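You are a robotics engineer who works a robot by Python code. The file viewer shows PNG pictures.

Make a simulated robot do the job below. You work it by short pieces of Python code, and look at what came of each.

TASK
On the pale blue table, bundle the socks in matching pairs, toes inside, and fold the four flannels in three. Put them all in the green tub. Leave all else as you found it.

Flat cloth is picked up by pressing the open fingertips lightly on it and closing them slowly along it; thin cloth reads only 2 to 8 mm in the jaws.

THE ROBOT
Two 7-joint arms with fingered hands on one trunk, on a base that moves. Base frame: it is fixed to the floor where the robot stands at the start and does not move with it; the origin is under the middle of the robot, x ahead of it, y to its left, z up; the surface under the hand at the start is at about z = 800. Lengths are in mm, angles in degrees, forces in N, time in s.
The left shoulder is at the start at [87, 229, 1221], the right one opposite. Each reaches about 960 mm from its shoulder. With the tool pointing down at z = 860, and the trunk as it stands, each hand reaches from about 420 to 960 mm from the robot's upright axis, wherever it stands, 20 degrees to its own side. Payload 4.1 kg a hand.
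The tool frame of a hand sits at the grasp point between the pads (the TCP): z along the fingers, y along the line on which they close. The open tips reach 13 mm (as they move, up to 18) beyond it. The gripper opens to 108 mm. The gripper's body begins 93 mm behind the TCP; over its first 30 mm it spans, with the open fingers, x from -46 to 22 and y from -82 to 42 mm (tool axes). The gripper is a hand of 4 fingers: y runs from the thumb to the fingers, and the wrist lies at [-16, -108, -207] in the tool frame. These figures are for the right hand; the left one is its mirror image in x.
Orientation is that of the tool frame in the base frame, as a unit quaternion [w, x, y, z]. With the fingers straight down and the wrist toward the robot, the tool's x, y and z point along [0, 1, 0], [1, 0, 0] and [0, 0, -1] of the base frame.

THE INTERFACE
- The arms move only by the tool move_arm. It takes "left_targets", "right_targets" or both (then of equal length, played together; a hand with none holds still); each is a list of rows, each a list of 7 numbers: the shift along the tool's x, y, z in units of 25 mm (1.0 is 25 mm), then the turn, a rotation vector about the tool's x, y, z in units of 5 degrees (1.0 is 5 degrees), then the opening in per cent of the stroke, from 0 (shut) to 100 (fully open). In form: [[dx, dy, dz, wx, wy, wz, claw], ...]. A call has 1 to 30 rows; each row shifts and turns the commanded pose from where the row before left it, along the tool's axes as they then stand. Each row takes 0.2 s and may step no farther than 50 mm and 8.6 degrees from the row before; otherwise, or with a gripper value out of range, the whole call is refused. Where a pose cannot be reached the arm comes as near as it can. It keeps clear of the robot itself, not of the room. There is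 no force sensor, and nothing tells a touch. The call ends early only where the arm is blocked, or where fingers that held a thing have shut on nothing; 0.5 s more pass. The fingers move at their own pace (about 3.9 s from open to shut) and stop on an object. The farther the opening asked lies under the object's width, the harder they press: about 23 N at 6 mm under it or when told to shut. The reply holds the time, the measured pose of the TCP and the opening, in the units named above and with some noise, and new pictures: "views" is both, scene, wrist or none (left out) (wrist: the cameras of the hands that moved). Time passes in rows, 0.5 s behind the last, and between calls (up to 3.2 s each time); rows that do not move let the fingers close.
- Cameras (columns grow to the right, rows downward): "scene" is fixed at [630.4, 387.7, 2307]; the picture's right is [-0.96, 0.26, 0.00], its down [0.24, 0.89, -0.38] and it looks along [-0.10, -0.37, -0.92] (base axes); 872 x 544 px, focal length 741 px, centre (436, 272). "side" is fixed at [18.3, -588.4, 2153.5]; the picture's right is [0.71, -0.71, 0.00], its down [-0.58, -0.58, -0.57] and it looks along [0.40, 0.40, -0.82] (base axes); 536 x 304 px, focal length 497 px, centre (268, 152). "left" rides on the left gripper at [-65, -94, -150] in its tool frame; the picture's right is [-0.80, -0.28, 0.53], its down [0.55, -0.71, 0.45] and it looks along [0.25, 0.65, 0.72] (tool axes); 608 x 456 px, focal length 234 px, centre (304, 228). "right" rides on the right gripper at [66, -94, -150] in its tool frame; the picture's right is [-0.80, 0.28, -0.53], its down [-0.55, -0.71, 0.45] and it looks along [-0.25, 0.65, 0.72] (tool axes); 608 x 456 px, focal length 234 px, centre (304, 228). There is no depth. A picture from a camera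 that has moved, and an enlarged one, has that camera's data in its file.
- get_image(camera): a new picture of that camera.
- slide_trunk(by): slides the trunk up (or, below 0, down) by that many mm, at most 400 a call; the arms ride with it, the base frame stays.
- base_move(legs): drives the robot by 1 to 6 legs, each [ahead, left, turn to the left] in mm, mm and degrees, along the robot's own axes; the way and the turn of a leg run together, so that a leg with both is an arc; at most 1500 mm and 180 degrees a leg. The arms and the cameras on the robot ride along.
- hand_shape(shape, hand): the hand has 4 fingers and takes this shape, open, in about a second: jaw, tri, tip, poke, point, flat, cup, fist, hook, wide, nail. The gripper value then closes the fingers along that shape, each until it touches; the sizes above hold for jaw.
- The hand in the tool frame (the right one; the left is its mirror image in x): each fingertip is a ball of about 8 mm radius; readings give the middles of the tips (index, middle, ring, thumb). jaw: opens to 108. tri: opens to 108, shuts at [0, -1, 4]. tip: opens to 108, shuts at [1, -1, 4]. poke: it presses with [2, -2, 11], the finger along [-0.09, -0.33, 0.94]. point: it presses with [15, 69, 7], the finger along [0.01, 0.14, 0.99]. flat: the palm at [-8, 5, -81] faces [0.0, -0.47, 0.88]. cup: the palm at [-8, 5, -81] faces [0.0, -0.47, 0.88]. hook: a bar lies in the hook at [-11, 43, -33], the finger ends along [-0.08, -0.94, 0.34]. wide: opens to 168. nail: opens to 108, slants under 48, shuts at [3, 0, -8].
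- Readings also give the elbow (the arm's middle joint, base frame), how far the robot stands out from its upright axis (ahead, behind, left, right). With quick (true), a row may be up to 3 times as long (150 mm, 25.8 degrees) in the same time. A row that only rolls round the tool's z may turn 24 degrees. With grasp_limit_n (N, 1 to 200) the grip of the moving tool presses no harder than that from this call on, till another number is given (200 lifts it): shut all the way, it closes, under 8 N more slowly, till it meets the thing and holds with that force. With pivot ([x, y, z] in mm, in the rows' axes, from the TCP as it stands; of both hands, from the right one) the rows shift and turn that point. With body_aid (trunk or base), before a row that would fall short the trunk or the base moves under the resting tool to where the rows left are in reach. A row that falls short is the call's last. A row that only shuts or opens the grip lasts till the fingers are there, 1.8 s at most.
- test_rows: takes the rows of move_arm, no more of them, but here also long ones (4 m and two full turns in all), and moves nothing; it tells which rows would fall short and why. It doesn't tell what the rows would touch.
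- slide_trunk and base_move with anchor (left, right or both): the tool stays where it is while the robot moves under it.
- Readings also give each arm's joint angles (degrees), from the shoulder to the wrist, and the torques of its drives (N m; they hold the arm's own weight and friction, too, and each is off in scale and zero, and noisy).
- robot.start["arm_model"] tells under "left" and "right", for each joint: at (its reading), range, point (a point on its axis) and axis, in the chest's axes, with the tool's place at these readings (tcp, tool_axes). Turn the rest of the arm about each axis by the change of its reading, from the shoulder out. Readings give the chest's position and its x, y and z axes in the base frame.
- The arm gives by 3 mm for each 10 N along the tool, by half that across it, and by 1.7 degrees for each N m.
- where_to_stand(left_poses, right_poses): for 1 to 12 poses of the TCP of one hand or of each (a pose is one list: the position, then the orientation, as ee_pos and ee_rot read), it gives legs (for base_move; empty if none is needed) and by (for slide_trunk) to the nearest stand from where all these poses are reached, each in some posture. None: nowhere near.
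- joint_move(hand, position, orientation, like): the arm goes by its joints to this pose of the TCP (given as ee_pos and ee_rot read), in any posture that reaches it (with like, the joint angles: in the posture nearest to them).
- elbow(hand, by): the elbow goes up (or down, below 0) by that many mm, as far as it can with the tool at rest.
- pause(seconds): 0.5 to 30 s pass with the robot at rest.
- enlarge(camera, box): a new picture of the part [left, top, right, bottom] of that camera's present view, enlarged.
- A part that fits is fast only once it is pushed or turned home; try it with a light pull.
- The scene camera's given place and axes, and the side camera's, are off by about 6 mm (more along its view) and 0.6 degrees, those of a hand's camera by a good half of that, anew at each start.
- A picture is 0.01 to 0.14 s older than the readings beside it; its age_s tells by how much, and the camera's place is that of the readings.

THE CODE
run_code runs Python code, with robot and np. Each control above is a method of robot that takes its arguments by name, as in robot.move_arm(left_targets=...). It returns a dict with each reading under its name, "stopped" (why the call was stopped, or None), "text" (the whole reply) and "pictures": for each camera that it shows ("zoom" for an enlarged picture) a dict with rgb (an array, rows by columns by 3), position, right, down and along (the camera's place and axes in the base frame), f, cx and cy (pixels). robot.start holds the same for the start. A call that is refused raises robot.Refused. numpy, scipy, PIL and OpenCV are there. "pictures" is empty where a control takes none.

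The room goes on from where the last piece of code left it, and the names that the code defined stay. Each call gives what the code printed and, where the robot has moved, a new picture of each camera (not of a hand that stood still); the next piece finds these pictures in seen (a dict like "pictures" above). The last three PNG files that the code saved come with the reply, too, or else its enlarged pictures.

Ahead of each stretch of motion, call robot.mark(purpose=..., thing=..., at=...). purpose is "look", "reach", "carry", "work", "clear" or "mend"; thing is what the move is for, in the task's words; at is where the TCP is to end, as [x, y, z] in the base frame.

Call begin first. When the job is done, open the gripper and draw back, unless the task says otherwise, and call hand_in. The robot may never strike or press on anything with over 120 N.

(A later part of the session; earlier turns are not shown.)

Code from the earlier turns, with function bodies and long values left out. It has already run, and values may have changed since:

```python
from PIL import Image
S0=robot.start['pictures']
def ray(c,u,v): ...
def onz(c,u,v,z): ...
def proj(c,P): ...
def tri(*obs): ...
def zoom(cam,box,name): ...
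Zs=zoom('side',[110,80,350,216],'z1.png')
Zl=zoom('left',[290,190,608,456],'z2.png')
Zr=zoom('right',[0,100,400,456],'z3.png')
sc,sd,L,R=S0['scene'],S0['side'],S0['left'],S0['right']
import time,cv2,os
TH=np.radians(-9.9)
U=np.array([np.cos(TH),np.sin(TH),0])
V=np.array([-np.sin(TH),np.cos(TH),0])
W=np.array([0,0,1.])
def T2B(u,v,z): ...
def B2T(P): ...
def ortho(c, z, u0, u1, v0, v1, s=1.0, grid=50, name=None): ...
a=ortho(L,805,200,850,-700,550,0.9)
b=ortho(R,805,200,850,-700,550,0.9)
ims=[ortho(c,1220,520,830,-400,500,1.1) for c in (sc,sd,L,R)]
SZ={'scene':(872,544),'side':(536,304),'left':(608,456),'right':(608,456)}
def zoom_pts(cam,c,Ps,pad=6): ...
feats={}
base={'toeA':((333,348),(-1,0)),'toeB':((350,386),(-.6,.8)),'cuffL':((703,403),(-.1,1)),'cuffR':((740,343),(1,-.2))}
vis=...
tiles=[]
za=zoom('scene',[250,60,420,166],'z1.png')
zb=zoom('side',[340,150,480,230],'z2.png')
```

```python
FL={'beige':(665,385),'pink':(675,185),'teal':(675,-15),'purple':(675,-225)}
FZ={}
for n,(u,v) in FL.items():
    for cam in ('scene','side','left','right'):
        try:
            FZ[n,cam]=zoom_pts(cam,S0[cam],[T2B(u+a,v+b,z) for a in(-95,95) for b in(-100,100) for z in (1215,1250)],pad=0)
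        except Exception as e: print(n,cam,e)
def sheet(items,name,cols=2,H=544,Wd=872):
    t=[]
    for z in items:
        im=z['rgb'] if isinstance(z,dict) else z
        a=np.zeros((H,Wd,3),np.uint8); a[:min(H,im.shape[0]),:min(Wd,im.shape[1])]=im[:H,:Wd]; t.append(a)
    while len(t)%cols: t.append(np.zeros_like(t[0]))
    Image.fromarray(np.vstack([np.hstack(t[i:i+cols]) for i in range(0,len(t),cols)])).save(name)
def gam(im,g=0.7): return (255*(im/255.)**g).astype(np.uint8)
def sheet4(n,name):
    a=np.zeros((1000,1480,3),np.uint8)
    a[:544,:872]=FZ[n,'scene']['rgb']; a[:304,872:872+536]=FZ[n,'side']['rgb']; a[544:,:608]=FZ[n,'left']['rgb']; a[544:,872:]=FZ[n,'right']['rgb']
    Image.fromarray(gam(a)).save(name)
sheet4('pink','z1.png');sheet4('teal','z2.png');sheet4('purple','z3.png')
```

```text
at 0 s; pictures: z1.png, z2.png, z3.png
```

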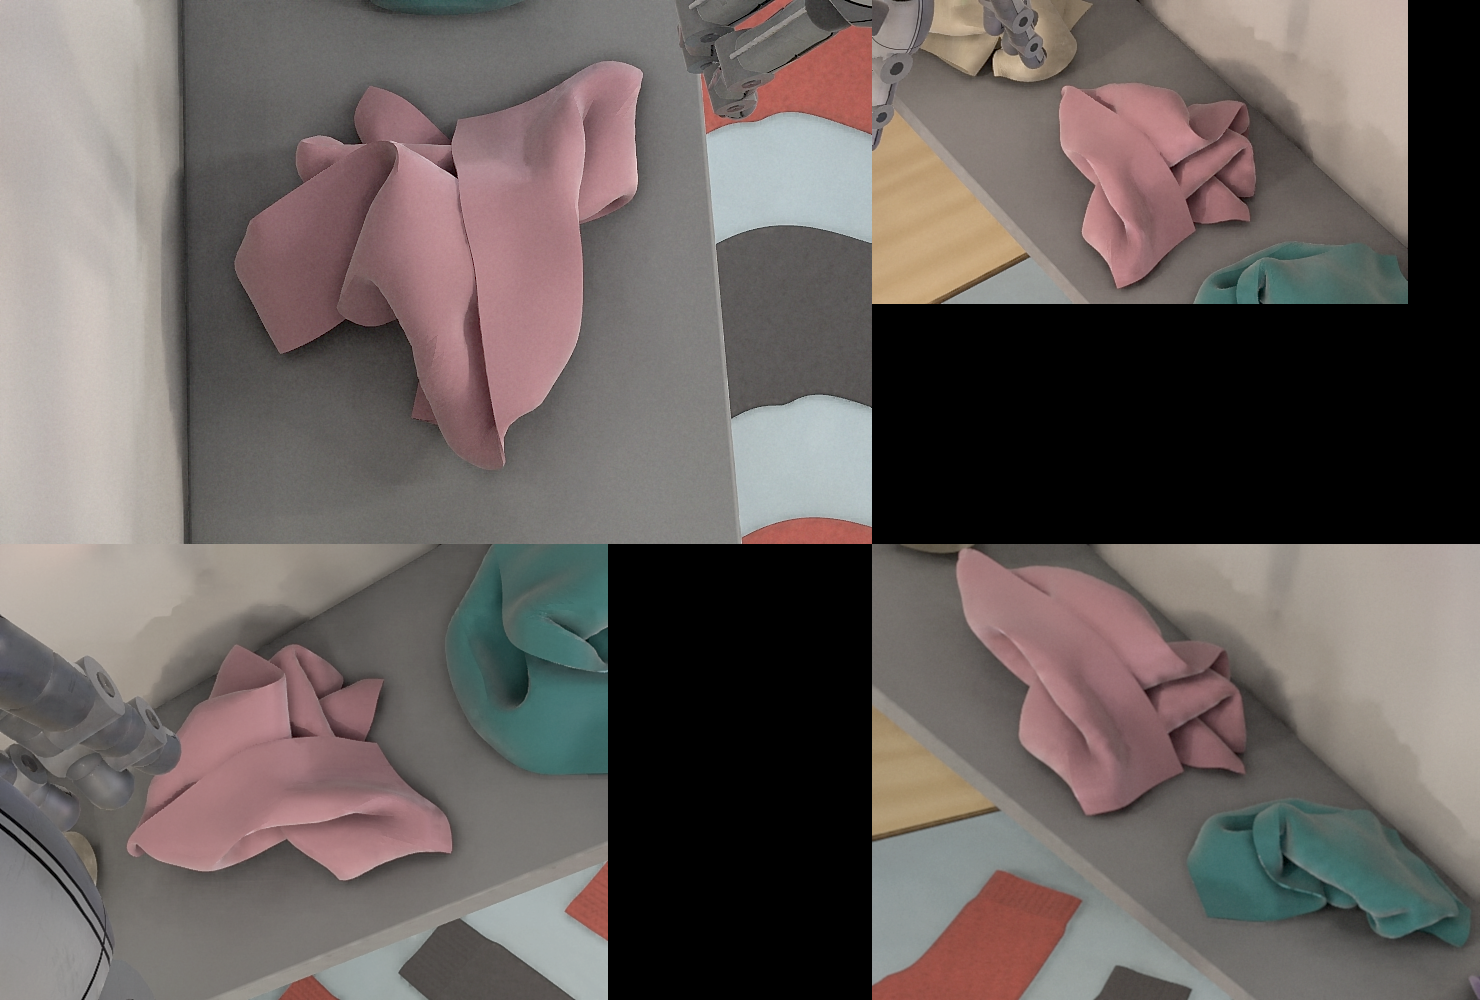

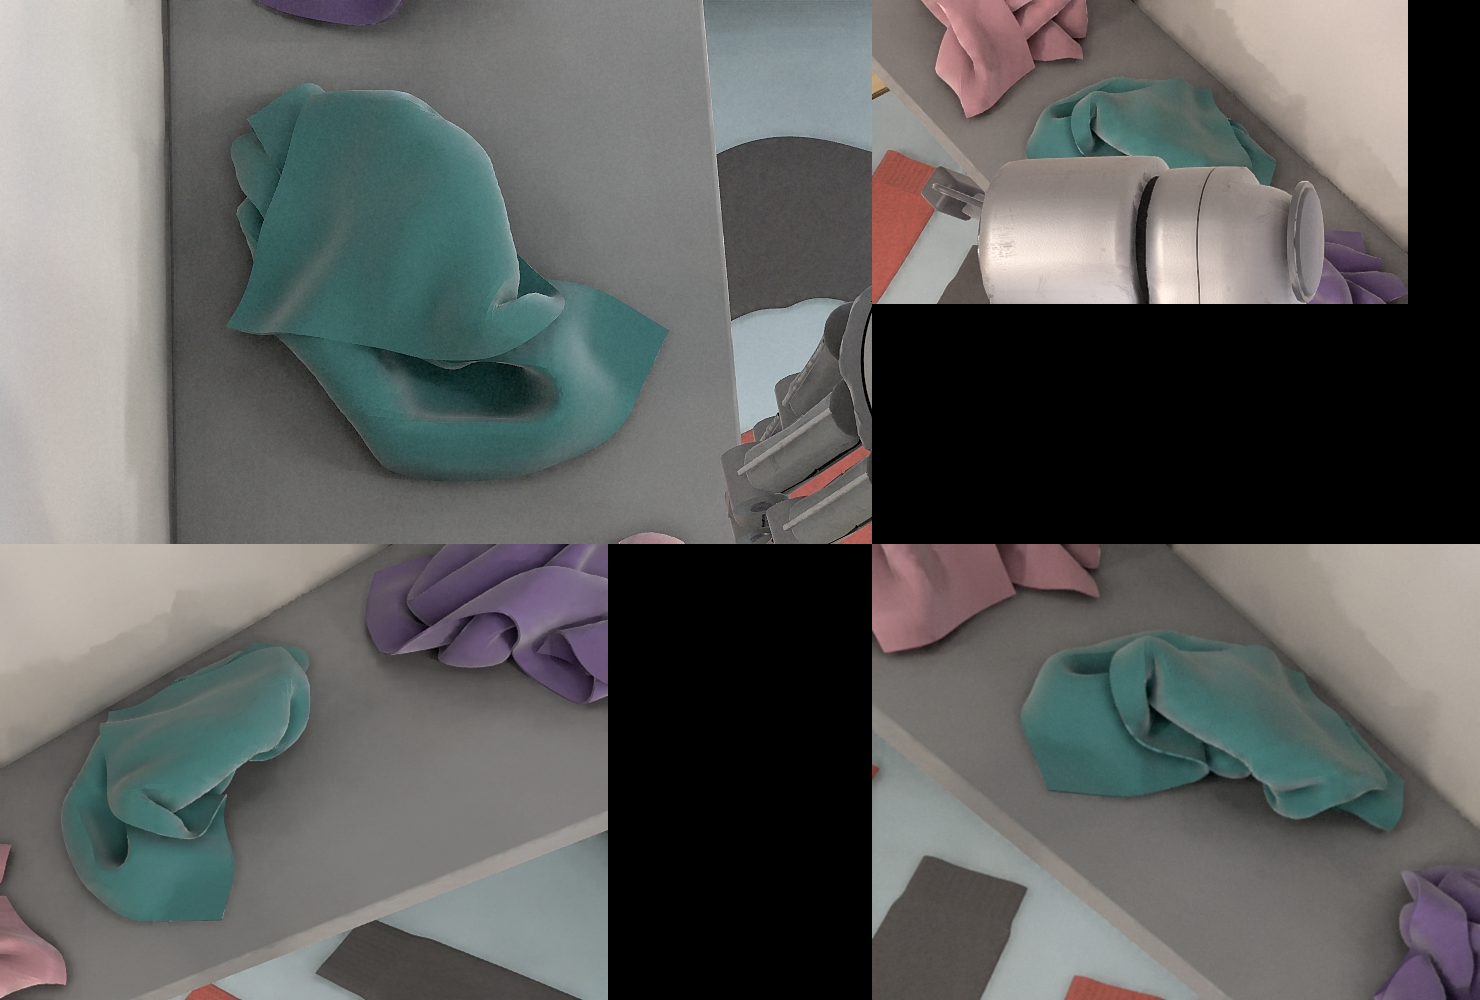

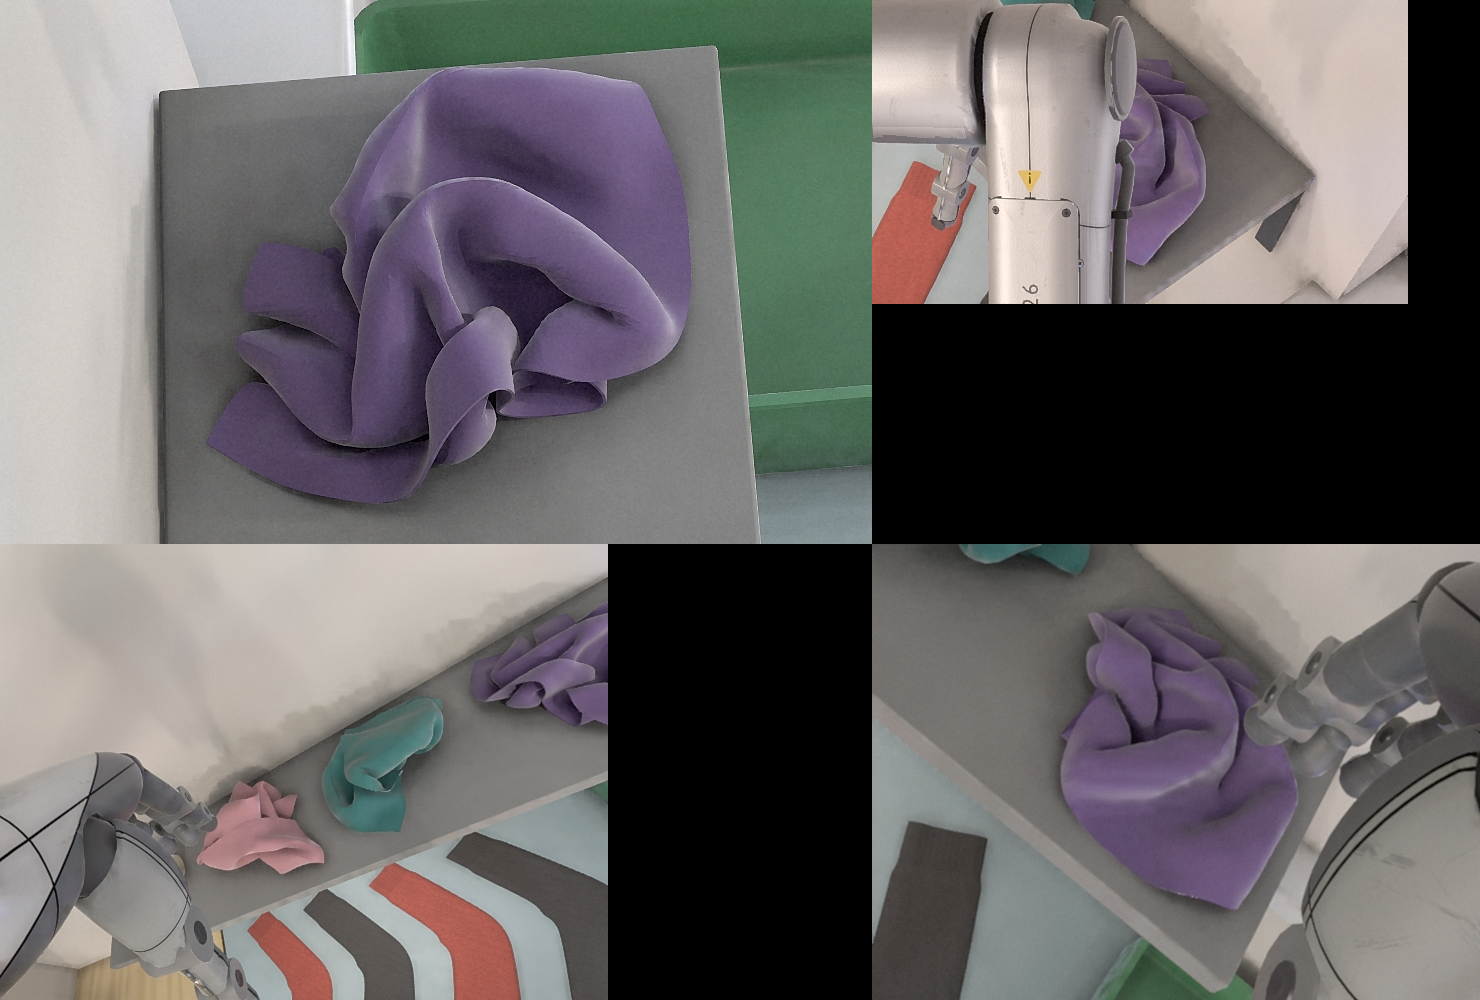

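```python
from scipy.optimize import least_squares
from scipy.spatial.transform import Rotation as Rot
# observations: (camera name, picture dict, u, v)
OBS={}
def ob(key,cam,c,u,v,sig=1.0): OBS.setdefault(key,[]).append((cam,{k:c[k] for k in c if k!='rgb'},u,v,sig))
for (cam,k,n),q in feats.items(): ob(('T',k,n),cam,S0[cam],q[0],q[1],0.5)
def ob4(key,n,**kw):
    off={'scene':(0,0),'side':(872,0),'left':(0,544),'right':(872,544)}
    for cam,(x,y) in kw.items(): ob(key,cam,FZ[n,cam],x-off[cam][0],y-off[cam][1],2.0)
ob4(('F','p1'),'pink',scene=(456,119),side=(1195,231),left=(378,743),right=(1183,773))
ob4(('F','p2'),'pink',scene=(372,86),side=(1250,221),left=(383,680),right=(1245,773))
ob4(('F','p3'),'pink',scene=(642,69),side=(1117,289),left=(452,853),right=(1087,815))
ob4(('F','t1'),'teal',scene=(669,331),left=(222,920),right=(1049,790))
ob4(('F','t2'),'teal',scene=(228,326),left=(109,711))
ob4(('F','u1'),'purple',scene=(638,83),side=(1144,265),right=(1238,909))
ob(('F','shfar'),'scene',za,78,171,2);ob(('F','shfar'),'side',zb,411,95,2)
ob(('F','shnear'),'scene',FZ['purple','scene'],717,46,2);ob(('F','shnear'),'right',FZ['purple','right'],1241-872,979-544,3)
cams=['scene','side','left','right']
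def corr(c,p):
    # p: shift (3) and turn (3, deg) in the camera's own axes
    A=np.stack([c['right'],c['down'],c['along']],1); A2=A@Rot.from_rotvec(np.radians(p[3:])).as_matrix()
    d=dict(c); d['position']=np.array(c['position'])+A@p[:3]; d['right'],d['down'],d['along']=A2.T; return d
def solve(verbose=True):
    keys=[k for k in OBS if len(OBS[k])>1 or k[0]=='K']
    X0=np.array([ (onz(OBS[k][0][1],OBS[k][0][2],OBS[k][0][3],805) if k[0]=='T' else KNOWN[k] if k[0]=='K' else tri(*[(o[1],o[2],o[3]) for o in OBS[k]])[0]) for k in keys])
    sg={'scene':[4,4,8,.4,.4,.4],'side':[4,4,8,.4,.4,.4],'left':[2.3,2.3,4,.25,.25,.25],'right':[2.3,2.3,4,.25,.25,.25]}
    def res(x):
        P={c:x[6*i:6*i+6] for i,c in enumerate(cams)}; zt=x[24]; X=x[25:].reshape(-1,3); r=[]
        for k,p in zip(keys,X):
            for cam,c,u,v,s in OBS[k]: r+=list((proj(corr(c,P[cam]),p)-[u,v])/s)
            if k[0]=='T': r.append((p[2]-zt)/0.7)
            if k[0]=='K': r+=list((p-KNOWN[k])/1.2)
        for c in cams: r+=list(P[c]/sg[c])
        return np.array(r)
    s=least_squares(res,np.r_[np.zeros(24),805,X0.ravel()],loss='soft_l1',f_scale=2)
    cov=np.linalg.inv(s.jac.T@s.jac)
    CP={c:s.x[6*i:6*i+6] for i,c in enumerate(cams)}
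    X=dict(zip(keys,s.x[25:].reshape(-1,3)))
    if verbose:
        print('rms',np.sqrt(np.mean(s.fun**2)),'zt',s.x[24],'+-',np.sqrt(cov[24,24]))
        for c in cams: print(c,CP[c].round(2))
    return CP,X
KNOWN={}
CP,X=solve()
for k in X: print(k,B2T(X[k]).round(1))
```

```text
rms 0.5631325672679952 zt 805.406719471548 +- 6.770137460111178
scene [-5.03  5.44  3.12 -0.47 -0.5  -0.5 ]
side [-0.49 -2.17 -1.05  0.34 -0.13 -0.16]
left [ 1.85 -0.05 -1.84  0.11 -0.5   0.33]
right [-0.05  0.32 -4.74 -0.18  0.08 -0.13]
('T', 0, 'toeA') [333.1 357.1 805.4]
('T', 0, 'toeB') [353.7 397.4 805.3]
('T', 1, 'toeA') [334.9 192.3 805.4]
('T', 1, 'toeB') [355.5 232.5 805.4]
('T', 2, 'toeA') [336.2  26.8 805.4]
('T', 2, 'toeB') [357.2  67.8 805.5]
('T', 3, 'toeA') [ 337.9 -136.8  805.4]
('T', 3, 'toeB') [358.8 -96.4 805.4]
('T', 0, 'cuffL') [702.1 415.3 805.4]
('T', 2, 'cuffL') [704.8  85.  805.5]
('T', 1, 'cuffL') [702.8 250.  805.4]
('T', 3, 'cuffL') [705.5 -80.8 805.5]
('F', 'p1') [ 680.4  128.2 1202.8]
('F', 'p2') [ 715.8  111.6 1207.1]
('F', 'p3') [ 600.4  113.5 1205.2]
('F', 't1') [ 602.    24.1 1202.5]
('F', 't2') [ 772.    15.5 1221.7]
('F', 'u1') [ 614.3 -294.5 1214.4]
('F', 'shfar') [ 801.5 -314.1 1203.3]
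('F', 'shnear') [ 582.2 -313.4 1209.1]
at 0 s; pictures: none, as the robot has not moved
```

```python
def C(cam,c): return corr(c,CP[cam])
zt1=zoom('scene',[295,45,535,195],'z1.png')
zt2=zoom('right',[140,270,388,456],'z2.png')
zt3=zoom('side',[330,200,513,304],'z3.png')
sheet([gam(zt1['rgb']),gam(zt2['rgb'],.6),gam(zt3['rgb']),gam(robot.enlarge(camera='scene',box=[480,0,872,544])['pictures']['zoom']['rgb'])],'z1.png')
os.remove('z2.png');os.remove('z3.png')
```

```text
at 0 s; pictures: z1.png
```

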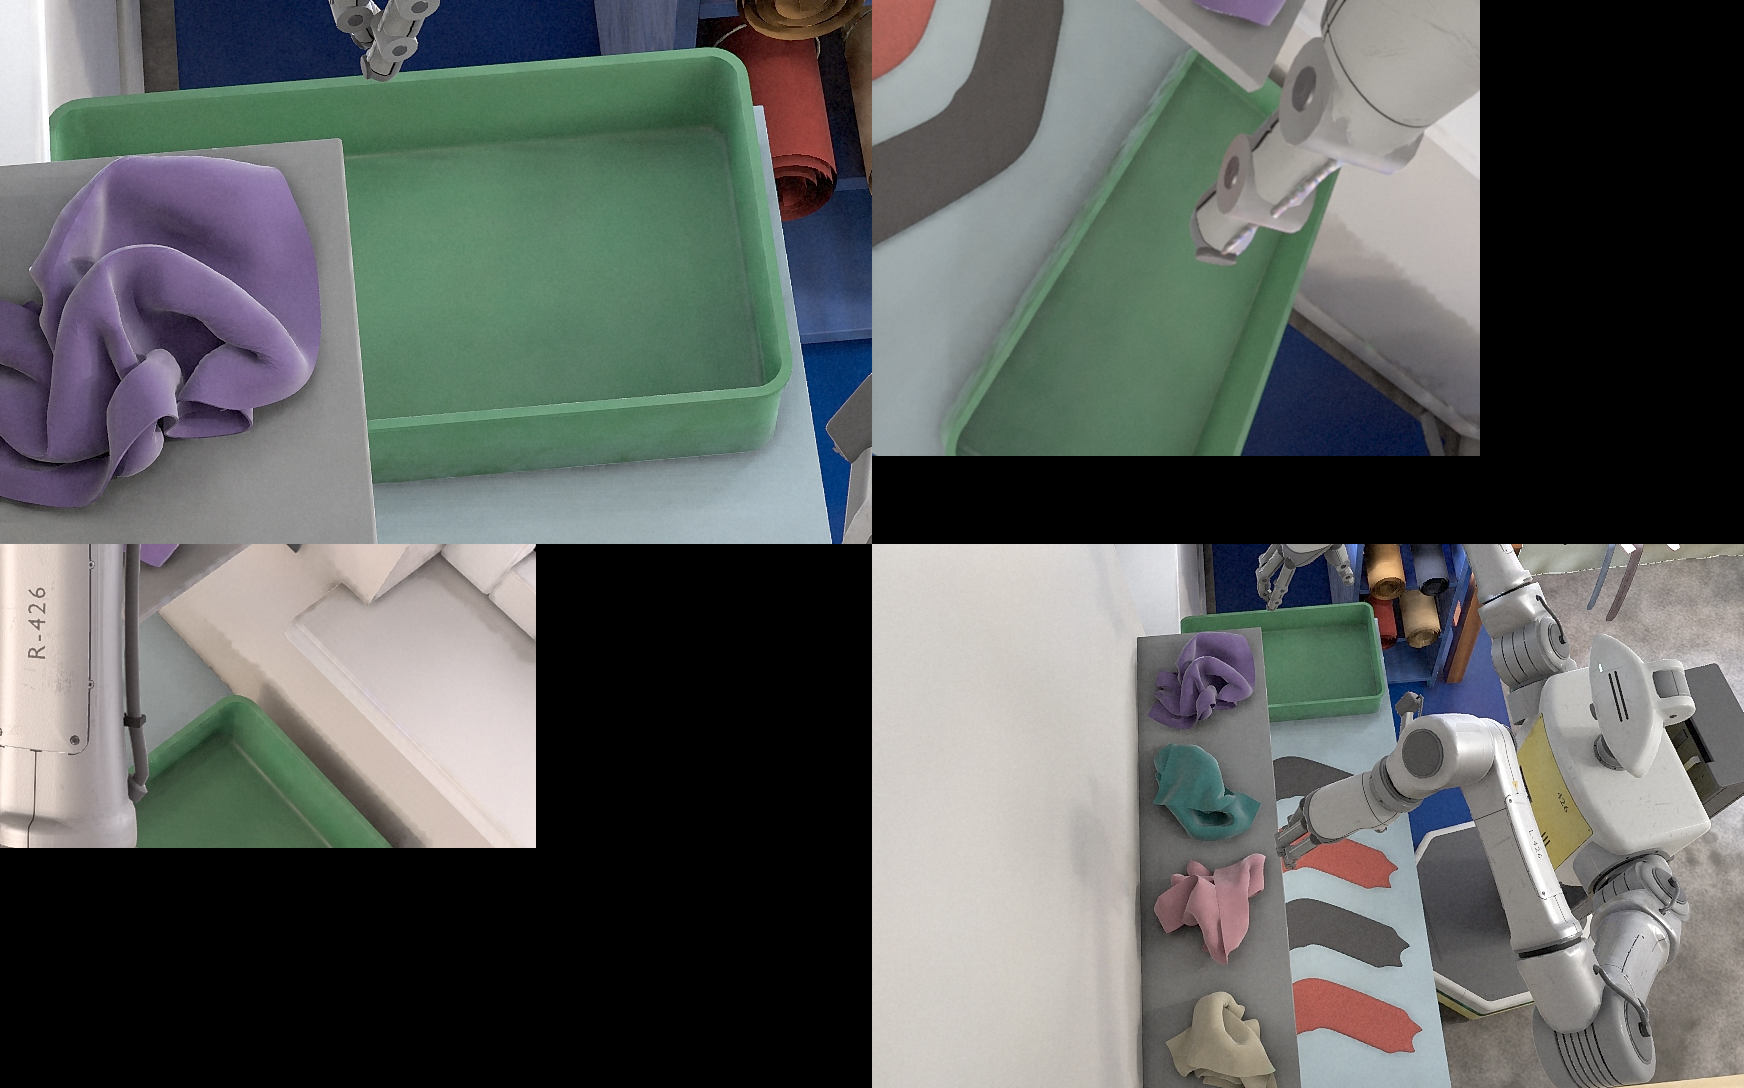

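```python
c1,c2,c3=C('scene',zt1),C('right',zt2),C('side',zt3)
print('tub far-left rim',B2T(tri((c2,1192-872,48),(c3,237,697-544))[0]))
print('tub near-left rim',tri((c1,785,388),(c2,948-872,445)),B2T(tri((c1,785,388),(c2,948-872,445))[0]))
for z in (870,880,890):
    print(z,[B2T(onz(c1,*p,z)).round()[:2] for p in [(400,421),(700,402),(790,350),(750,90),(700,48),(100,98),(50,130)]],'R',[B2T(onz(c2,x-872,y,z)).round()[:2] for x,y in [(1150,105),(980,375),(1250,430),(1320,230),(1240,68)]],'S',[B2T(onz(c3,x,y-544,z)).round()[:2] for x,y in [(180,733),(330,780)]])
print('tub foot',[B2T(onz(c1,*p,800)).round()[:2] for p in [(400,481),(740,452),(776,430),(400,153),(710,127),(765,370)]])
print('table right corner',B2T(onz(c1,764,105,800)))
sdC=C('side',sd);scC=C('scene',sc)
print('table left corner',B2T(onz(sdC,129,146,800)), B2T(onz(sdC,243,86,800)),'far',B2T(onz(c3,160,610-544,800)))
print('wood table edge',B2T(onz(sdC,129,149,800)),B2T(onz(sdC,88,168,800)),B2T(onz(scC,870,531,800)),B2T(onz(scC,720,543,800)))
print('base outline z=250',[B2T(onz(scC,*p,250)).round()[:2] for p in [(545,312),(556,292),(600,279),(562,430),(612,462),(660,452)]])
print('rack',[B2T(onz(scC,*p,z)).round() for p,z in [((558,142),0),((590,136),0),((549,102),500),((515,55),700)]])
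print('sill',B2T(tri((c3,287,633-544),(C('right',R),395,330))[0]))
ims=[ortho(c,800,-700,850,-1100,900,0.42,grid=100) for c in (scC,sdC)]
Image.fromarray(gam(np.hstack(ims))).save('o1.png')
```

```text
tub far-left rim [ 759.55676283 -339.36343945  855.1       ]
tub near-left rim (array([ 271.5, -390.8,  900. ]), [1.5, 1.5]) [ 334.64707444 -338.30197394  900.        ]
870 [array([ 566., -353.]), array([ 381., -350.]), array([ 322., -382.]), array([ 324., -578.]), array([ 353., -614.]), array([ 742., -608.]), array([ 775., -586.])] R [array([ 648., -330.]), array([ 378., -336.]), array([ 455., -605.]), array([ 659., -603.]), array([ 760., -405.])] S [array([ 697., -337.]), array([ 778., -449.])]
880 [array([ 565., -347.]), array([ 383., -345.]), array([ 324., -376.]), array([ 326., -571.]), array([ 354., -606.]), array([ 741., -600.]), array([ 773., -578.])] R [array([ 644., -328.]), array([ 378., -334.]), array([ 454., -599.]), array([ 655., -597.]), array([ 755., -402.])] S [array([ 692., -338.]), array([ 773., -450.])]
890 [array([ 565., -341.]), array([ 384., -339.]), array([ 325., -370.]), array([ 327., -563.]), array([ 356., -598.]), array([ 740., -592.]), array([ 772., -571.])] R [array([ 641., -326.]), array([ 378., -332.]), array([ 454., -593.]), array([ 651., -591.]), array([ 749., -398.])] S [array([ 688., -340.]), array([ 768., -451.])]
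tub foot [array([ 569., -350.]), array([ 351., -353.]), array([ 327., -367.]), array([ 552., -600.]), array([ 343., -603.]), array([ 328., -412.])]
table right corner [ 304.67372237 -617.37920607  800.        ]
table left corner [295.92181773 491.81773251 800.        ] [758.89942577 499.0978828  800.        ] far [ 803.87194339 -212.54582053  800.        ]
wood table edge [290.46006123 480.54986651 800.        ] [147.49170282 487.95543287 800.        ] [-264.88563094  490.49961762  800.        ] [ 24.94394832 488.11604278 800.        ]
base outline z=250 [array([ 195., -180.]), array([ 154., -239.]), array([  18., -269.]), array([195., 163.]), array([ 73., 260.]), array([-61., 244.])]
rack [array([  15., -899.,    0.]), array([-104., -914.,    0.]), array([ 140., -731.,  500.]), array([ 255., -749.,  700.])]
sill [ 588.63563306 -411.62579061 1320.8       ]
at 0 s; pictures: o1.png
```

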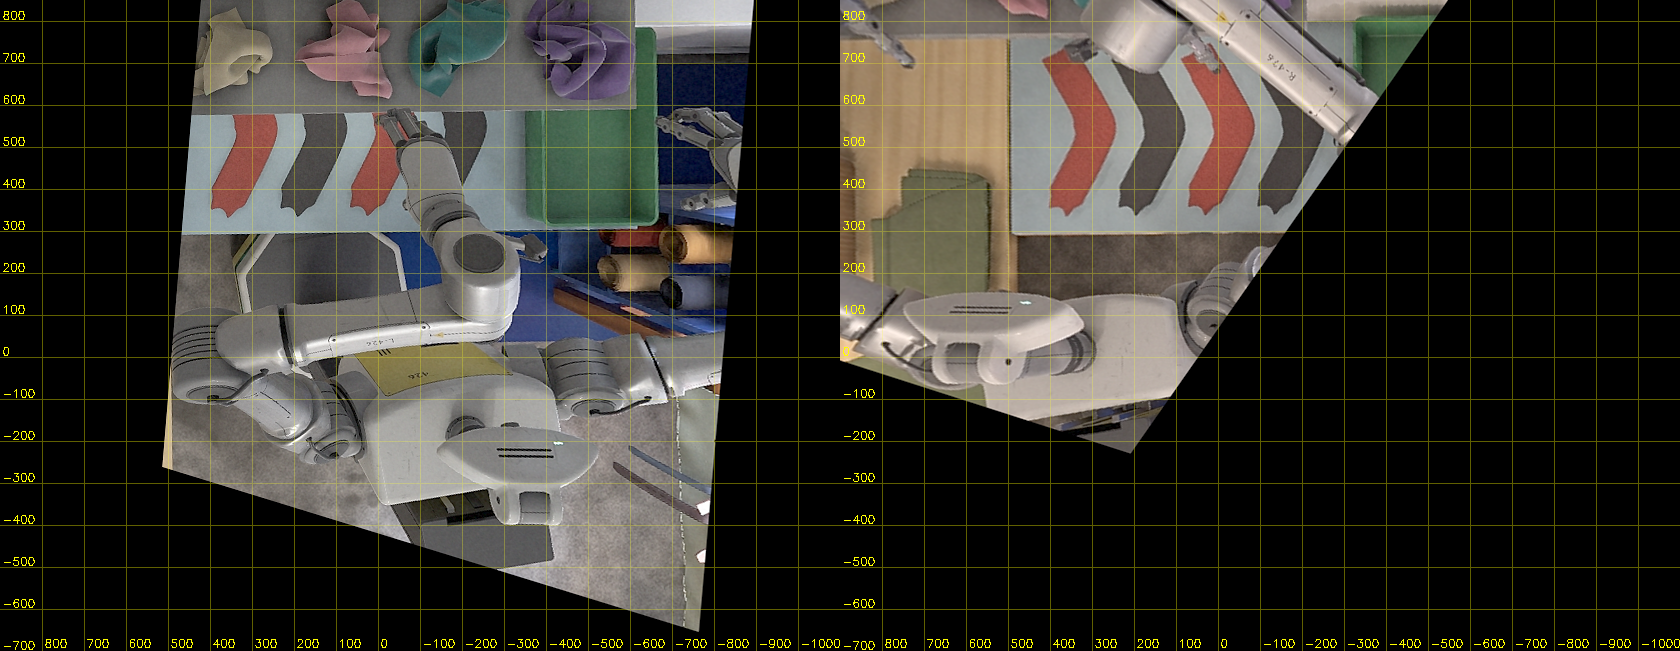

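```python
TH=np.radians(-9.45)
U=np.array([np.cos(TH),np.sin(TH),0]);V=np.array([-np.sin(TH),np.cos(TH),0])
TB=np.stack([U,V,W],1)
for k in X:
    if k[0]=='T': print(k,B2T(X[k]).round(1))
AM=robot.start['arm_model']
def fk(hand,q):
    m=AM[hand]; Rm=np.eye(3); t=np.zeros(3); pts=[]; axs=[]
    for i in range(7):
        p=Rm@np.array(m['point'][i])+t; a=Rm@np.array(m['axis'][i]); a/=np.linalg.norm(a); pts.append(p); axs.append(a)
        Ri=Rot.from_rotvec(a*np.radians(q[i]-m['at'][i])).as_matrix(); Rm=Ri@Rm; t=Ri@(t-p)+p
    return Rm@np.array(m['tcp'])+t, Rm@np.array(m['tool_axes']).T, np.array(pts), np.array(axs)
def ori(yaw=0,pitch=0,roll=0):
    # table frame; yaw: tool y turned left from +u; pitch>0: fingers point ahead (toward tool y); roll about tool y
    y=np.array([np.cos(np.radians(yaw)),np.sin(np.radians(yaw)),0]); z=np.array([0,0,-1.]); M=np.stack([np.cross(y,z),y,z],1)
    return M@Rot.from_euler('x',-pitch,degrees=True).as_matrix()@Rot.from_euler('y',roll,degrees=True).as_matrix()
def quat(M): q=Rot.from_matrix(M).as_quat(); return [q[3],q[0],q[1],q[2]]
def mat(q): return Rot.from_quat([q[1],q[2],q[3],q[0]]).as_matrix()
def bpose(p,M): return list(TB@np.array(p,float))+quat(TB@M)
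st=robot.start
for h in ('left','right'):
    p,M,pts,ax=fk(h,st[h+'_joint angles']); A=np.array(st['chest axes']).T
    print(h,A@p+st['chest position'],st[h+'_ee_pos'],A@pts[3]+st['chest position'],st[h+'_elbow'], M.T@(pts[5]-p))
r=robot.where_to_stand(left_poses=[bpose([700,40,808],ori(-60)),bpose([700,370,808],ori(-60))],right_poses=[bpose([370,30,808],ori(30)),bpose([370,360,808],ori(30))])
print(r['text'])
r=robot.test_rows(right_targets=[[0,-4,0,0,0,0,100],[0,0,20,0,0,0,100]]); print(r['text']); print(r.keys())
```

```text
('T', 0, 'toeA') [335.9 354.4 805.4]
('T', 0, 'toeB') [356.8 394.6 805.3]
('T', 1, 'toeA') [336.4 189.6 805.4]
('T', 1, 'toeB') [357.3 229.7 805.4]
('T', 2, 'toeA') [336.4  24.1 805.4]
('T', 2, 'toeB') [357.7  65.  805.5]
('T', 3, 'toeA') [ 336.9 -139.5  805.4]
('T', 3, 'toeB') [358.  -99.2 805.4]
('T', 0, 'cuffL') [705.4 409.8 805.4]
('T', 2, 'cuffL') [705.5  79.4 805.5]
('T', 1, 'cuffL') [704.8 244.5 805.4]
('T', 3, 'cuffL') [704.8 -86.3 805.5]
left [ 521.78512868   61.8651911  1403.8321223 ] [524.4, 71.1, 1403.4] [ 325.246603    382.82157257 1480.61624787] [325.0, 383.0, 1481.0] [  16.24002808 -108.18108462 -206.93730159]
right [ 450.86258502 -320.17789186 1391.80472753] [453.8, -310.9, 1393.3] [ 175.61090037 -552.96880023 1407.81892361] [176.0, -553.0, 1408.0] [ -16.1755  -108.177   -206.93165]
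legs: [[75.0, 75.0, 0.0], [0.0, 0.0, -15.0]]
by: 0.0
right hand would fall short: row 2 (row 2: joint 1, 4 at its end (1 is at the shoulder); short by 222.0 mm and 1.0 degrees; the last pose is in reach with the trunk moved by 100.0 mm; with body_aid the robot looks for a place from which the rows are in reach)
right fingertips at the last pose, as now bent (base frame): [[414.0, -303.0, 888.0], [415.0, -322.0, 888.0], [415.0, -340.0, 892.0], [292.0, -319.0, 890.0]]
dict_keys(['stopped', 'text', 'right hand would fall short', 'right fingertips at the last pose, as now bent (base frame)', 'pictures'])
at 0 s; pictures: scene, side
```

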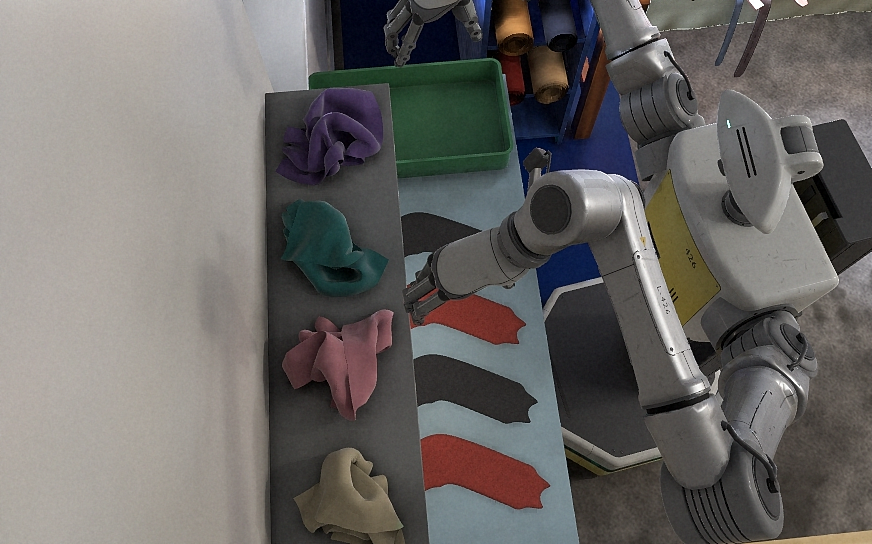

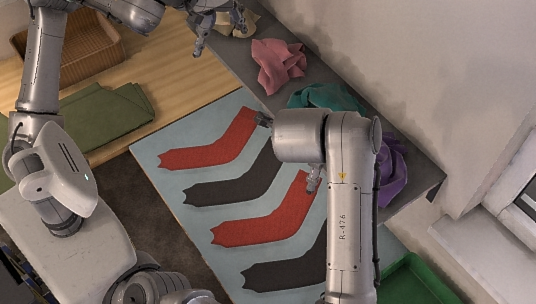

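```python
def rodr(a,t):
    K=np.array([[0,-a[2],a[1]],[a[2],0,-a[0]],[-a[1],a[0],0]]); return np.eye(3)+np.sin(t)*K+(1-np.cos(t))*K@K
_M={h:(np.array(AM[h]['point']),np.array(AM[h]['axis'])/np.linalg.norm(AM[h]['axis'],axis=1)[:,None],np.array(AM[h]['at']),np.array(AM[h]['tcp']),Rot.from_matrix(np.array(AM[h]['tool_axes']).T).as_matrix(),np.array(AM[h]['range'])) for h in AM}
def fk(hand,q):
    P,A,at,tcp,TA,_=_M[hand]; Rm=np.eye(3); t=np.zeros(3); pts=np.zeros((7,3)); axs=np.zeros((7,3)); dq=np.radians(np.array(q)-at)
    for i in range(7):
        p=Rm@P[i]+t; a=Rm@A[i]; pts[i]=p; axs[i]=a; Ri=rodr(a,dq[i]); Rm=Ri@Rm; t=Ri@(t-p)+p
    return Rm@tcp+t,Rm@TA,pts,axs
def rvec(M):
    w=np.array([M[2,1]-M[1,2],M[0,2]-M[2,0],M[1,0]-M[0,1]])/2; s=np.linalg.norm(w); c=(np.trace(M)-1)/2
    if s<1e-6 and c<0: return Rot.from_matrix(M).as_rotvec()
    return w if s<1e-9 else w/s*np.arctan2(s,c)
def ik(hand,q,p,M,it=30,null=0.3):
    rg=_M[hand][5]; mid=rg.mean(1); half=(rg[:,1]-rg[:,0])/2; q=np.array(q,float)
    for k in range(it):
        x,Rm,pts,axs=fk(hand,q); e=np.r_[(p-x)/300,rvec(M@Rm.T)]
        J=np.vstack([np.cross(axs,x-pts).T/300,axs.T]); Ji=J.T@np.linalg.inv(J@J.T+1e-3*np.eye(6))
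        s=(q-mid)/half; g=-(s**5)*null if k<it-4 else 0*s
        dq=Ji@e+(np.eye(7)-Ji@J)@g; m=np.abs(dq).max()
        if m>.3: dq*=.3/m
        q=np.clip(q+np.degrees(dq),rg[:,0],rg[:,1])
    x,Rm,pts,axs=fk(hand,q)
    return q,np.linalg.norm(p-x),np.degrees(np.linalg.norm(rvec(M@Rm.T))),np.minimum(q-rg[:,0],rg[:,1]-q).min(),pts
def chestT(u,v,head=0,dz=0):  # chest pose in the table frame
    A=rodr(W,np.radians(head)); return np.array([u,v,1188.6+dz])+A@np.array([1.5,7,0]),A
def ikT(hand,q,p,M,ch,**k):
    c,A=ch; q,e1,e2,mg,pts=ik(hand,q,A.T@(np.array(p,float)-c),A.T@M,**k); return q,e1,e2,mg,pts@A.T+c
q0={h:np.array(st[h+'_joint angles']) for h in('left','right')}
def trackT(hand,q,way,ch,n=12):
    out=[]
    for (p0,M0),(p1,M1) in zip(way[:-1],way[1:]):
        w=rvec(M1@M0.T); a=np.linalg.norm(w)
        for s in np.linspace(0,1,n+1)[1:]:
            M=(rodr(w/a,a*s) if a>1e-6 else np.eye(3))@M0
            q,e1,e2,mg,pts=ikT(hand,q,np.array(p0)*(1-s)+np.array(p1)*s,M,ch,it=8,null=.3); out.append((q,e1,e2,mg,pts))
    return out
for ub,dz in ((-150,0),(-150,100),(-220,0)):
  ch=chestT(ub,60,0,dz); print('stand',ub,dz)
  for h in ('left','right'):
    p,M,_,_=fk(h,q0[h]); p=ch[1]@p+ch[0]; M=ch[1]@M
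    sg=1 if h=='left' else -1
    o=trackT(h,q0[h],[(p,M),([480,60+sg*200,1100],ori(-sg*20)),([480,60+sg*200,850],ori(-sg*20))],ch)
    print(h,[ (round(x[1]),round(x[3])) for x in o[::3]],o[-1][0].round(),o[-1][4][3].round())
```

```text
stand -150 0
left [(0, 23), (0, 24), (0, 19), (0, 19), (0, 20), (0, 19), (0, 21), (0, 24)] [ 55.  62. -75. 117.  36. -53.  63.] [ 182.  581. 1119.]
right [(0, 22), (0, 28), (0, 28), (0, 26), (0, 25), (0, 29), (0, 35), (0, 40)] [  79.   63.  -94.   99. -120.   38. -128.] [ 224. -433. 1222.]
stand -150 100
left [(0, 23), (0, 20), (0, 15), (0, 16), (0, 20), (0, 23), (0, 27), (0, 33)] [ 45.  54. -74. 106.  26. -48.  61.] [ 168.  561. 1144.]
right [(0, 22), (0, 30), (0, 32), (0, 32), (0, 32), (0, 38), (0, 44), (0, 37)] [  70.   56.  -94.   92. -132.   33. -122.] [ 236. -416. 1256.]
stand -220 0
left [(0, 23), (0, 28), (0, 27), (0, 30), (0, 34), (0, 34), (0, 35), (0, 38)] [ 59.  56. -74. 103.  44. -49.  54.] [ 144.  549. 1116.]
right [(0, 22), (0, 26), (0, 24), (0, 19), (0, 15), (0, 18), (0, 22), (0, 25)] [  80.   57.  -96.   83. -106.   32. -144.] [ 180. -402. 1213.]
at 0 s; pictures: none, as the robot has not moved
```

```python
seedsL=[np.array([55,45,-60,100,36,-50,60.])]
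qn={'left':np.array([55,45,-60,100,36,-50,60.]),'right':np.array([55,45,-60,100,36,-50,60.])}
qf=np.array([70,56,-94,92,-132,33,-122.])
def evalposes(hand,poses,ch,q):
    out=[]
    for p,M in poses:
        qq,e1,e2,mg,pts=ikT(hand,q,p,M,ch,it=25,null=.5); out.append((mg if e1<2 and e2<1 else -e1-e2,qq,pts))
    return out
def sockposes(far,yf,yn,ks):
    near='left' if far=='right' else 'right'; d={far:[],near:[]}
    for k in ks:
        d[far].append(([705,374-165*k,808],ori(yf))); d[near].append(([368,360-165*k,808],ori(yn)))
    return d
t0=time.time()
for name,d in (('red B',sockposes('left',0,0,(0,2))),('red A',sockposes('right',27,-22,(0,2))),('blk A',sockposes('right',27,-22,(1,3))),('blk B',sockposes('left',0,0,(1,3)))):
    res=[]
    for ub in (-120,-60,0):
        for vb in (0,100,170):
            for hd in (-10,10):
                for dz in (-60,40):
                    ch=chestT(ub,vb,hd,dz)
                    ml=[round(o[0]) for o in evalposes('left',d['left'],ch,qn['left'])]; mr=[round(o[0]) for o in evalposes('right',d['right'],ch,qn['right'])]; mf=[round(o[0]) for o in evalposes('right',d['right'],ch,qf)]
                    res.append((min(ml+mr),ub,vb,hd,dz,ml,mr,mf))
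    res.sort(key=lambda r:-r[0]); print(name); [print('  ',r) for r in res[:8]]
print(time.time()-t0)
```

```text
red B
   (15, -120, 170, -10, 40, [63, 30], [15, 21], [11, 16])
   (14, -60, 170, -10, 40, [54, 37], [14, 14], [9, 12])
   (10, -120, 100, -10, -60, [59, 46], [10, 13], [7, 28])
   (9, -120, 170, -10, -60, [55, 38], [20, 9], [17, 22])
   (9, -60, 0, 10, 40, [60, 31], [9, 9], [6, 24])
   (8, -60, 100, 10, 40, [53, 16], [8, 9], [18, 12])
   (8, 0, 170, -10, 40, [41, 38], [8, 8], [6, 8])
   (7, -120, 0, 10, -60, [51, 28], [17, 7], [14, 23])
red A
   (12, -60, 100, 10, 40, [12, 29], [14, 59], [-49, 26])
   (12, -60, 170, 10, 40, [12, 27], [32, 56], [21, 14])
   (9, -120, 170, 10, -60, [9, 32], [30, 62], [-9, -6])
   (6, 0, 100, 10, 40, [6, 21], [26, 46], [26, 42])
   (5, 0, 170, 10, 40, [5, 21], [37, 43], [38, 41])
   (1, -60, 100, 10, -60, [1, 17], [26, 49], [16, 24])
   (0, -60, 170, 10, -60, [0, 25], [39, 47], [28, 14])
   (-6, 0, 0, 10, -60, [-6, -4], [7, 43], [-82, 49])
blk A
   (14, -120, 100, 10, 40, [23, 14], [39, 71], [0, -47])
   (14, -60, 100, 10, 40, [15, 14], [46, 56], [31, -15])
   (12, -120, 100, 10, -60, [12, 19], [46, 62], [11, -31])
   (12, -60, 0, 10, 40, [12, 28], [31, 56], [20, 15])
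   (9, -120, 0, 10, -60, [9, 33], [29, 62], [-15, -5])
   (9, -120, 170, 10, -60, [16, 9], [56, 65], [11, -52])
   (9, -60, 170, -10, 40, [9, 22], [24, 57], [-19, -75])
   (8, 0, 100, 10, 40, [8, 12], [49, 43], [45, 18])
blk B
   (14, -120, 0, -10, 40, [63, 31], [14, 21], [11, 16])
   (13, -60, 0, -10, 40, [54, 38], [13, 14], [9, 12])
   (11, -60, 100, -10, 40, [51, 21], [12, 11], [21, 10])
   (10, -120, 0, -10, -60, [55, 39], [19, 10], [16, 23])
   (8, 0, 0, -10, 40, [41, 38], [8, 8], [5, 9])
   (5, 0, 170, -10, 40, [41, 14], [12, 5], [24, 9])
   (4, 0, 100, -10, 40, [44, 27], [9, 4], [16, 4])
   (1, -60, 0, -10, -60, [44, 39], [18, 1], [14, 12])
3.867121696472168
at 0 s; pictures: none, as the robot has not moved
```

```python
res=[]
for ub in (-160,-120,-80,-40):
  for vb in (60,110,160):
    for hd in (0,9.45,20):
      for dz in (0,60,120,180):
        ch=chestT(ub,vb,hd,dz)
        d=sockposes('right',27,-22,(0,3))
        ml=[round(o[0]) for o in evalposes('left',d['left']+[([370,220,930],ori(-22)),([370,60,930],ori(-22))],ch,qn['left'])]; mr=[round(o[0]) for o in evalposes('right',d['right']+[([400,-400,830],ori(0)),([400,-520,950],ori(0)),([370,190,808],ori(-22))],ch,qn['right'])]
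        res.append((min(ml+mr),ub,vb,hd,dz,ml,mr))
res.sort(key=lambda r:-r[0]); [print('  ',r) for r in res[:25]]
for ks in((0,2),(1,3)):
    d=sockposes('right',27,-22,ks); print(robot.where_to_stand(left_poses=[bpose(*x) for x in d['left']],right_poses=[bpose(*x) for x in d['right']])['text'])
d=sockposes('right',27,-22,range(4)); print(robot.where_to_stand(left_poses=[bpose(*x) for x in d['left']],right_poses=[bpose(*x) for x in d['right']])['text'])
```

```text
(5, -80, 160, 9.45, 60, [17, 5, 7, 23], [23, 65, 31, 29, 12])
   (3, -40, 60, 20, 60, [18, 11, 4, 13], [29, 46, 3, 5, 8])
   (2, -40, 160, 9.45, 60, [12, 5, 2, 17], [30, 55, 16, 25, 14])
   (-5, -80, 60, 20, 60, [24, 10, 10, 19], [-5, 54, 6, 10, 10])
   (-8, -40, 110, 9.45, 60, [12, 12, -8, 12], [19, 54, 21, 19, 10])
   (-11, -120, 160, 9.45, 0, [15, 8, 9, 24], [-10, 70, 28, 25, -11])
   (-15, -120, 110, 20, 0, [22, 5, 14, 26], [33, 58, -12, 15, -15])
   (-16, -40, 160, 9.45, 180, [31, -7, 17, 28], [-16, 68, 39, 21, 24])
   (-24, -80, 160, 9.45, 120, [25, 2, 14, 29], [-24, 68, 42, 35, 19])
   (-25, -40, 110, 20, 60, [17, 3, 6, 18], [38, 47, -25, 5, 11])
   (-26, -120, 60, 20, 0, [23, 12, 13, 21], [-26, 57, 15, 13, -13])
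   (-27, -80, 110, 20, 60, [23, 3, 12, 24], [34, 55, -27, 7, 12])
   (-29, -120, 110, 20, 60, [29, 2, 19, 30], [-8, 64, -29, 11, 7])
   (-31, -80, 110, 9.45, 60, [17, 12, 5, 17], [-31, 63, 34, 26, 11])
   (-33, -40, 160, 0, 60, [8, 13, -33, 11], [8, 64, 34, 32, 14])
   (-34, -40, 60, 9.45, 60, [14, 19, -24, 7], [-34, 54, 25, 19, 8])
   (-35, -80, 160, 0, 60, [12, 14, 1, 16], [-35, 67, 36, 39, 10])
   (-36, -80, 160, 0, 0, [4, 17, -36, 11], [-24, 68, 30, 33, -35])
   (-37, -40, 160, 9.45, 120, [21, 2, 9, 24], [23, 63, 31, -37, 20])
   (-38, -40, 160, 0, 120, [17, 11, 4, 18], [-38, 68, 41, 41, 19])
   (-40, -120, 160, 9.45, 60, [22, 5, 14, 28], [-40, 65, 43, 33, 7])
   (-49, -80, 60, 9.45, 0, [11, 22, -15, 7], [-49, 56, 22, 20, -47])
   (-50, -40, 110, 20, 0, [10, 5, 1, 14], [42, 41, -34, 5, -50])
   (-53, -120, 110, 9.45, 0, [15, 15, 6, 18], [-53, 68, 33, 23, -10])
   (-53, -40, 110, 9.45, 180, [31, 8, 14, 27], [-53, 70, 41, 17, 20])
legs: [[75.0, 225.0, 0.0]]
by: 0.0
legs: [[0.0, 0.0, 15.0]]
by: 0.0
legs: [[0.0, 0.0, 15.0]]
by: -100.0
at 0 s; pictures: scene, side
```

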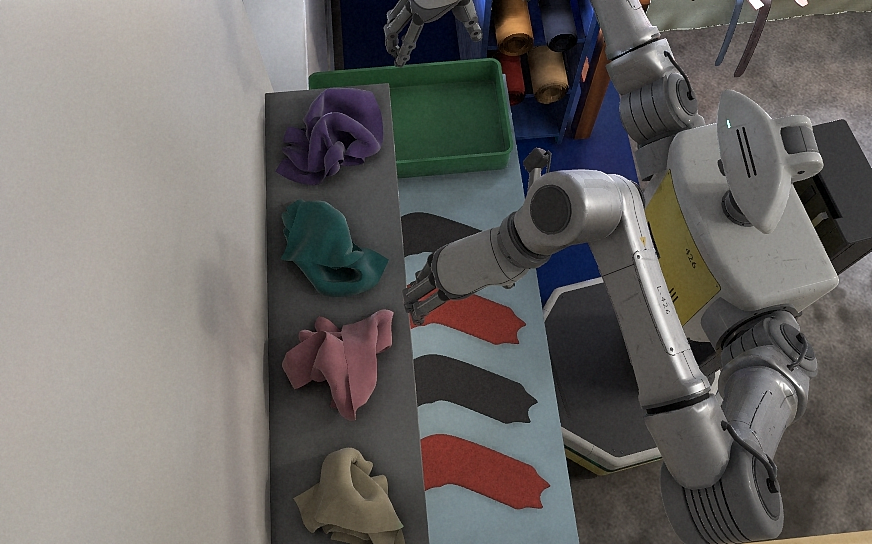

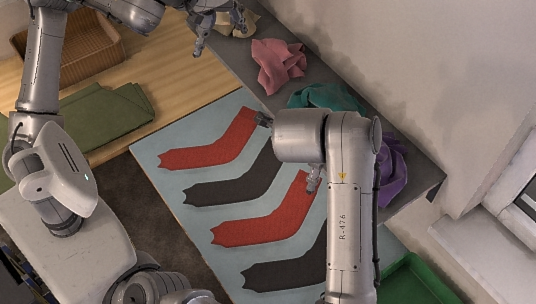

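```python
def ik(hand,q,p,M,it=30,null=0.3):
    rg=_M[hand][5]; mid=rg.mean(1); half=(rg[:,1]-rg[:,0])/2; q=np.array(q,float)
    for k in range(it+25):
        x,Rm,pts,axs=fk(hand,q); e=np.r_[(p-x)/300,rvec(M@Rm.T)]
        if k>=it and np.abs(e).max()<1e-3: break
        J=np.vstack([np.cross(axs,x-pts).T/300,axs.T]); s=(q-mid)/half; g=-(s**5)*null*(1-k/it) if k<it else 0*s
        free=np.ones(7)
        for _ in range(3):
            Jf=J*free; Ji=Jf.T@np.linalg.inv(Jf@Jf.T+3e-4*np.eye(6)); dq=Ji@e+free*((np.eye(7)-Ji@Jf)@(g*free))
            bad=((q<=rg[:,0]+1e-6)&(dq<0))|((q>=rg[:,1]-1e-6)&(dq>0))
            if not bad.any(): break
            free[bad]=0
        m=np.abs(dq).max()
        if m>.25: dq*=.25/m
        q=np.clip(q+np.degrees(dq),rg[:,0],rg[:,1])
    x,Rm,pts,axs=fk(hand,q)
    return q,np.linalg.norm(p-x),np.degrees(np.linalg.norm(rvec(M@Rm.T))),np.minimum(q-rg[:,0],rg[:,1]-q).min(),pts
t0=time.time()
for far,yf,yn in (('right',27,-22),('right',27,-40),('left',0,0),('left',0,20)):
  res=[]
  for ub in (-160,-120,-80):
    for vb in (100,160,200):
      for hd in ((5,15,25) if far=='right' else (-25,-15,-5)):
        for dz in (0,60,120):
          ch=chestT(ub,vb,hd,dz); d=sockposes(far,yf,yn,(0,2)); near='left' if far=='right' else 'right'
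          a=evalposes(near,d[near]+[([370,220,930],ori(yn))],ch,qn[near]); b=evalposes(far,d[far],ch,qn[far])
          res.append((round(min(o[0] for o in a+b)),ub,vb,hd,dz,[round(o[0]) for o in a+b],[o[1].round().astype(int).tolist() for o in a[:2]+b[:1]]))
  res.sort(key=lambda r:-r[0]); print(far,yf,yn); [print('  ',r) for r in res[:6]]
print(time.time()-t0)
```

```text
right 27 -22
   (22, -120, 100, 25, 60, [32, 22, 22, 30, 61], [[45, 40, -75, 112, 29, -53, 42], [53, -1, -89, 95, 17, -71, 67], [66, 12, -71, 32, 46, -41, 46]])
   (21, -80, 100, 25, 120, [34, 22, 21, 34, 60], [[36, 40, -76, 110, 20, -49, 42], [41, -1, -90, 92, 7, -69, 63], [59, 11, -70, 36, 36, -40, 55]])
   (19, -160, 200, 15, 0, [25, 19, 23, 22, 69], [[49, 40, -74, 119, 27, -65, 56], [67, -4, -86, 89, 27, -73, 77], [75, 8, -77, 24, 67, -40, 28]])
   (18, -120, 100, 25, 0, [26, 24, 18, 42, 54], [[50, 43, -74, 118, 34, -57, 45], [63, 1, -88, 102, 24, -75, 72], [67, 19, -68, 47, 44, -51, 50]])
   (18, -120, 200, 15, 60, [26, 18, 20, 35, 68], [[40, 39, -75, 118, 17, -63, 56], [55, -5, -89, 88, 16, -74, 76], [65, 12, -71, 40, 46, -42, 42]])
   (18, -80, 160, 15, 120, [28, 22, 18, 26, 67], [[30, 42, -74, 116, 10, -55, 53], [41, -1, -89, 91, 4, -73, 70], [63, 3, -76, 29, 44, -35, 46]])
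right 27 -40
   (24, -120, 100, 25, 60, [35, 26, 24, 30, 61], [[51, 42, -78, 109, 46, -42, 20], [56, 3, -88, 95, 26, -59, 48], [66, 12, -71, 32, 46, -41, 46]])
   (22, -160, 200, 15, 0, [27, 23, 24, 22, 69], [[52, 43, -75, 117, 40, -53, 36], [67, 0, -85, 90, 32, -62, 59], [75, 8, -77, 24, 67, -40, 28]])
   (22, -80, 100, 25, 120, [36, 25, 22, 34, 60], [[43, 42, -80, 108, 38, -39, 20], [45, 2, -90, 94, 17, -58, 46], [59, 11, -70, 36, 36, -40, 55]])
   (21, -120, 200, 15, 60, [27, 21, 21, 35, 68], [[44, 42, -76, 117, 30, -51, 37], [57, -2, -88, 90, 22, -63, 58], [65, 12, -71, 40, 46, -42, 42]])
   (20, -120, 100, 25, 0, [28, 27, 20, 42, 54], [[55, 46, -76, 116, 50, -46, 22], [63, 4, -86, 102, 31, -63, 53], [67, 19, -68, 47, 44, -51, 50]])
   (20, -80, 200, 15, 120, [30, 20, 21, 35, 66], [[35, 41, -78, 114, 21, -48, 36], [46, -3, -90, 87, 13, -61, 57], [58, 12, -71, 44, 36, -40, 50]])
left 0 0
   (16, -120, 200, -15, 0, [16, 18, 21, 57, 37], [[65, -7, -89, 93, 24, -93, 99], [46, 38, -76, 126, 16, -84, 79], [47, 54, -59, 85, 37, -58, 66]])
   (15, -160, 200, -15, 0, [15, 25, 26, 61, 23], [[67, -8, -87, 86, 26, -88, 96], [49, 36, -75, 119, 19, -81, 77], [51, 50, -60, 74, 41, -54, 60]])
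   (13, -120, 160, -5, 0, [18, 13, 18, 61, 26], [[63, -4, -86, 93, 24, -97, 103], [41, 42, -75, 131, 13, -91, 86], [55, 43, -63, 74, 40, -54, 57]])
   (13, -120, 200, -15, 60, [13, 26, 20, 63, 31], [[53, -10, -89, 85, 13, -89, 92], [37, 35, -75, 118, 9, -79, 74], [43, 49, -59, 77, 32, -52, 65]])
   (13, -80, 200, -15, 60, [13, 20, 16, 57, 37], [[48, -10, -90, 90, 9, -94, 92], [33, 36, -75, 124, 5, -82, 75], [39, 53, -58, 87, 28, -56, 70]])
   (12, -80, 200, -15, 0, [15, 12, 15, 50, 41], [[62, -8, -90, 99, 22, -98, 102], [42, 39, -77, 132, 12, -88, 80], [43, 58, -59, 94, 34, -61, 71]])
left 0 20
   (20, -160, 200, -15, 0, [20, 25, 27, 61, 23], [[66, -3, -87, 90, 26, -75, 78], [49, 41, -74, 119, 27, -66, 58], [51, 50, -60, 74, 41, -54, 60]])
   (19, -120, 200, -15, 60, [19, 25, 24, 63, 31], [[54, -4, -89, 89, 15, -76, 76], [40, 40, -75, 119, 17, -64, 57], [43, 49, -59, 77, 32, -52, 65]])
   (18, -120, 200, -15, 0, [21, 18, 20, 57, 37], [[64, -2, -88, 97, 24, -80, 82], [46, 43, -75, 126, 23, -69, 60], [47, 54, -59, 85, 37, -58, 66]])
   (18, -80, 160, -5, 120, [20, 24, 22, 61, 18], [[41, -3, -87, 86, 3, -78, 78], [24, 42, -74, 120, 1, -65, 63], [44, 38, -62, 69, 28, -47, 61]])
   (18, -80, 200, -15, 60, [19, 20, 18, 57, 37], [[51, -4, -90, 95, 12, -81, 78], [36, 42, -76, 124, 13, -67, 59], [39, 53, -58, 87, 28, -56, 70]])
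   (18, -80, 200, -15, 120, [18, 28, 24, 65, 31], [[42, -5, -90, 86, 5, -74, 73], [30, 39, -76, 116, 8, -60, 56], [36, 47, -58, 78, 24, -50, 70]])
8.974411964416504
at 0 s; pictures: none, as the robot has not moved
```

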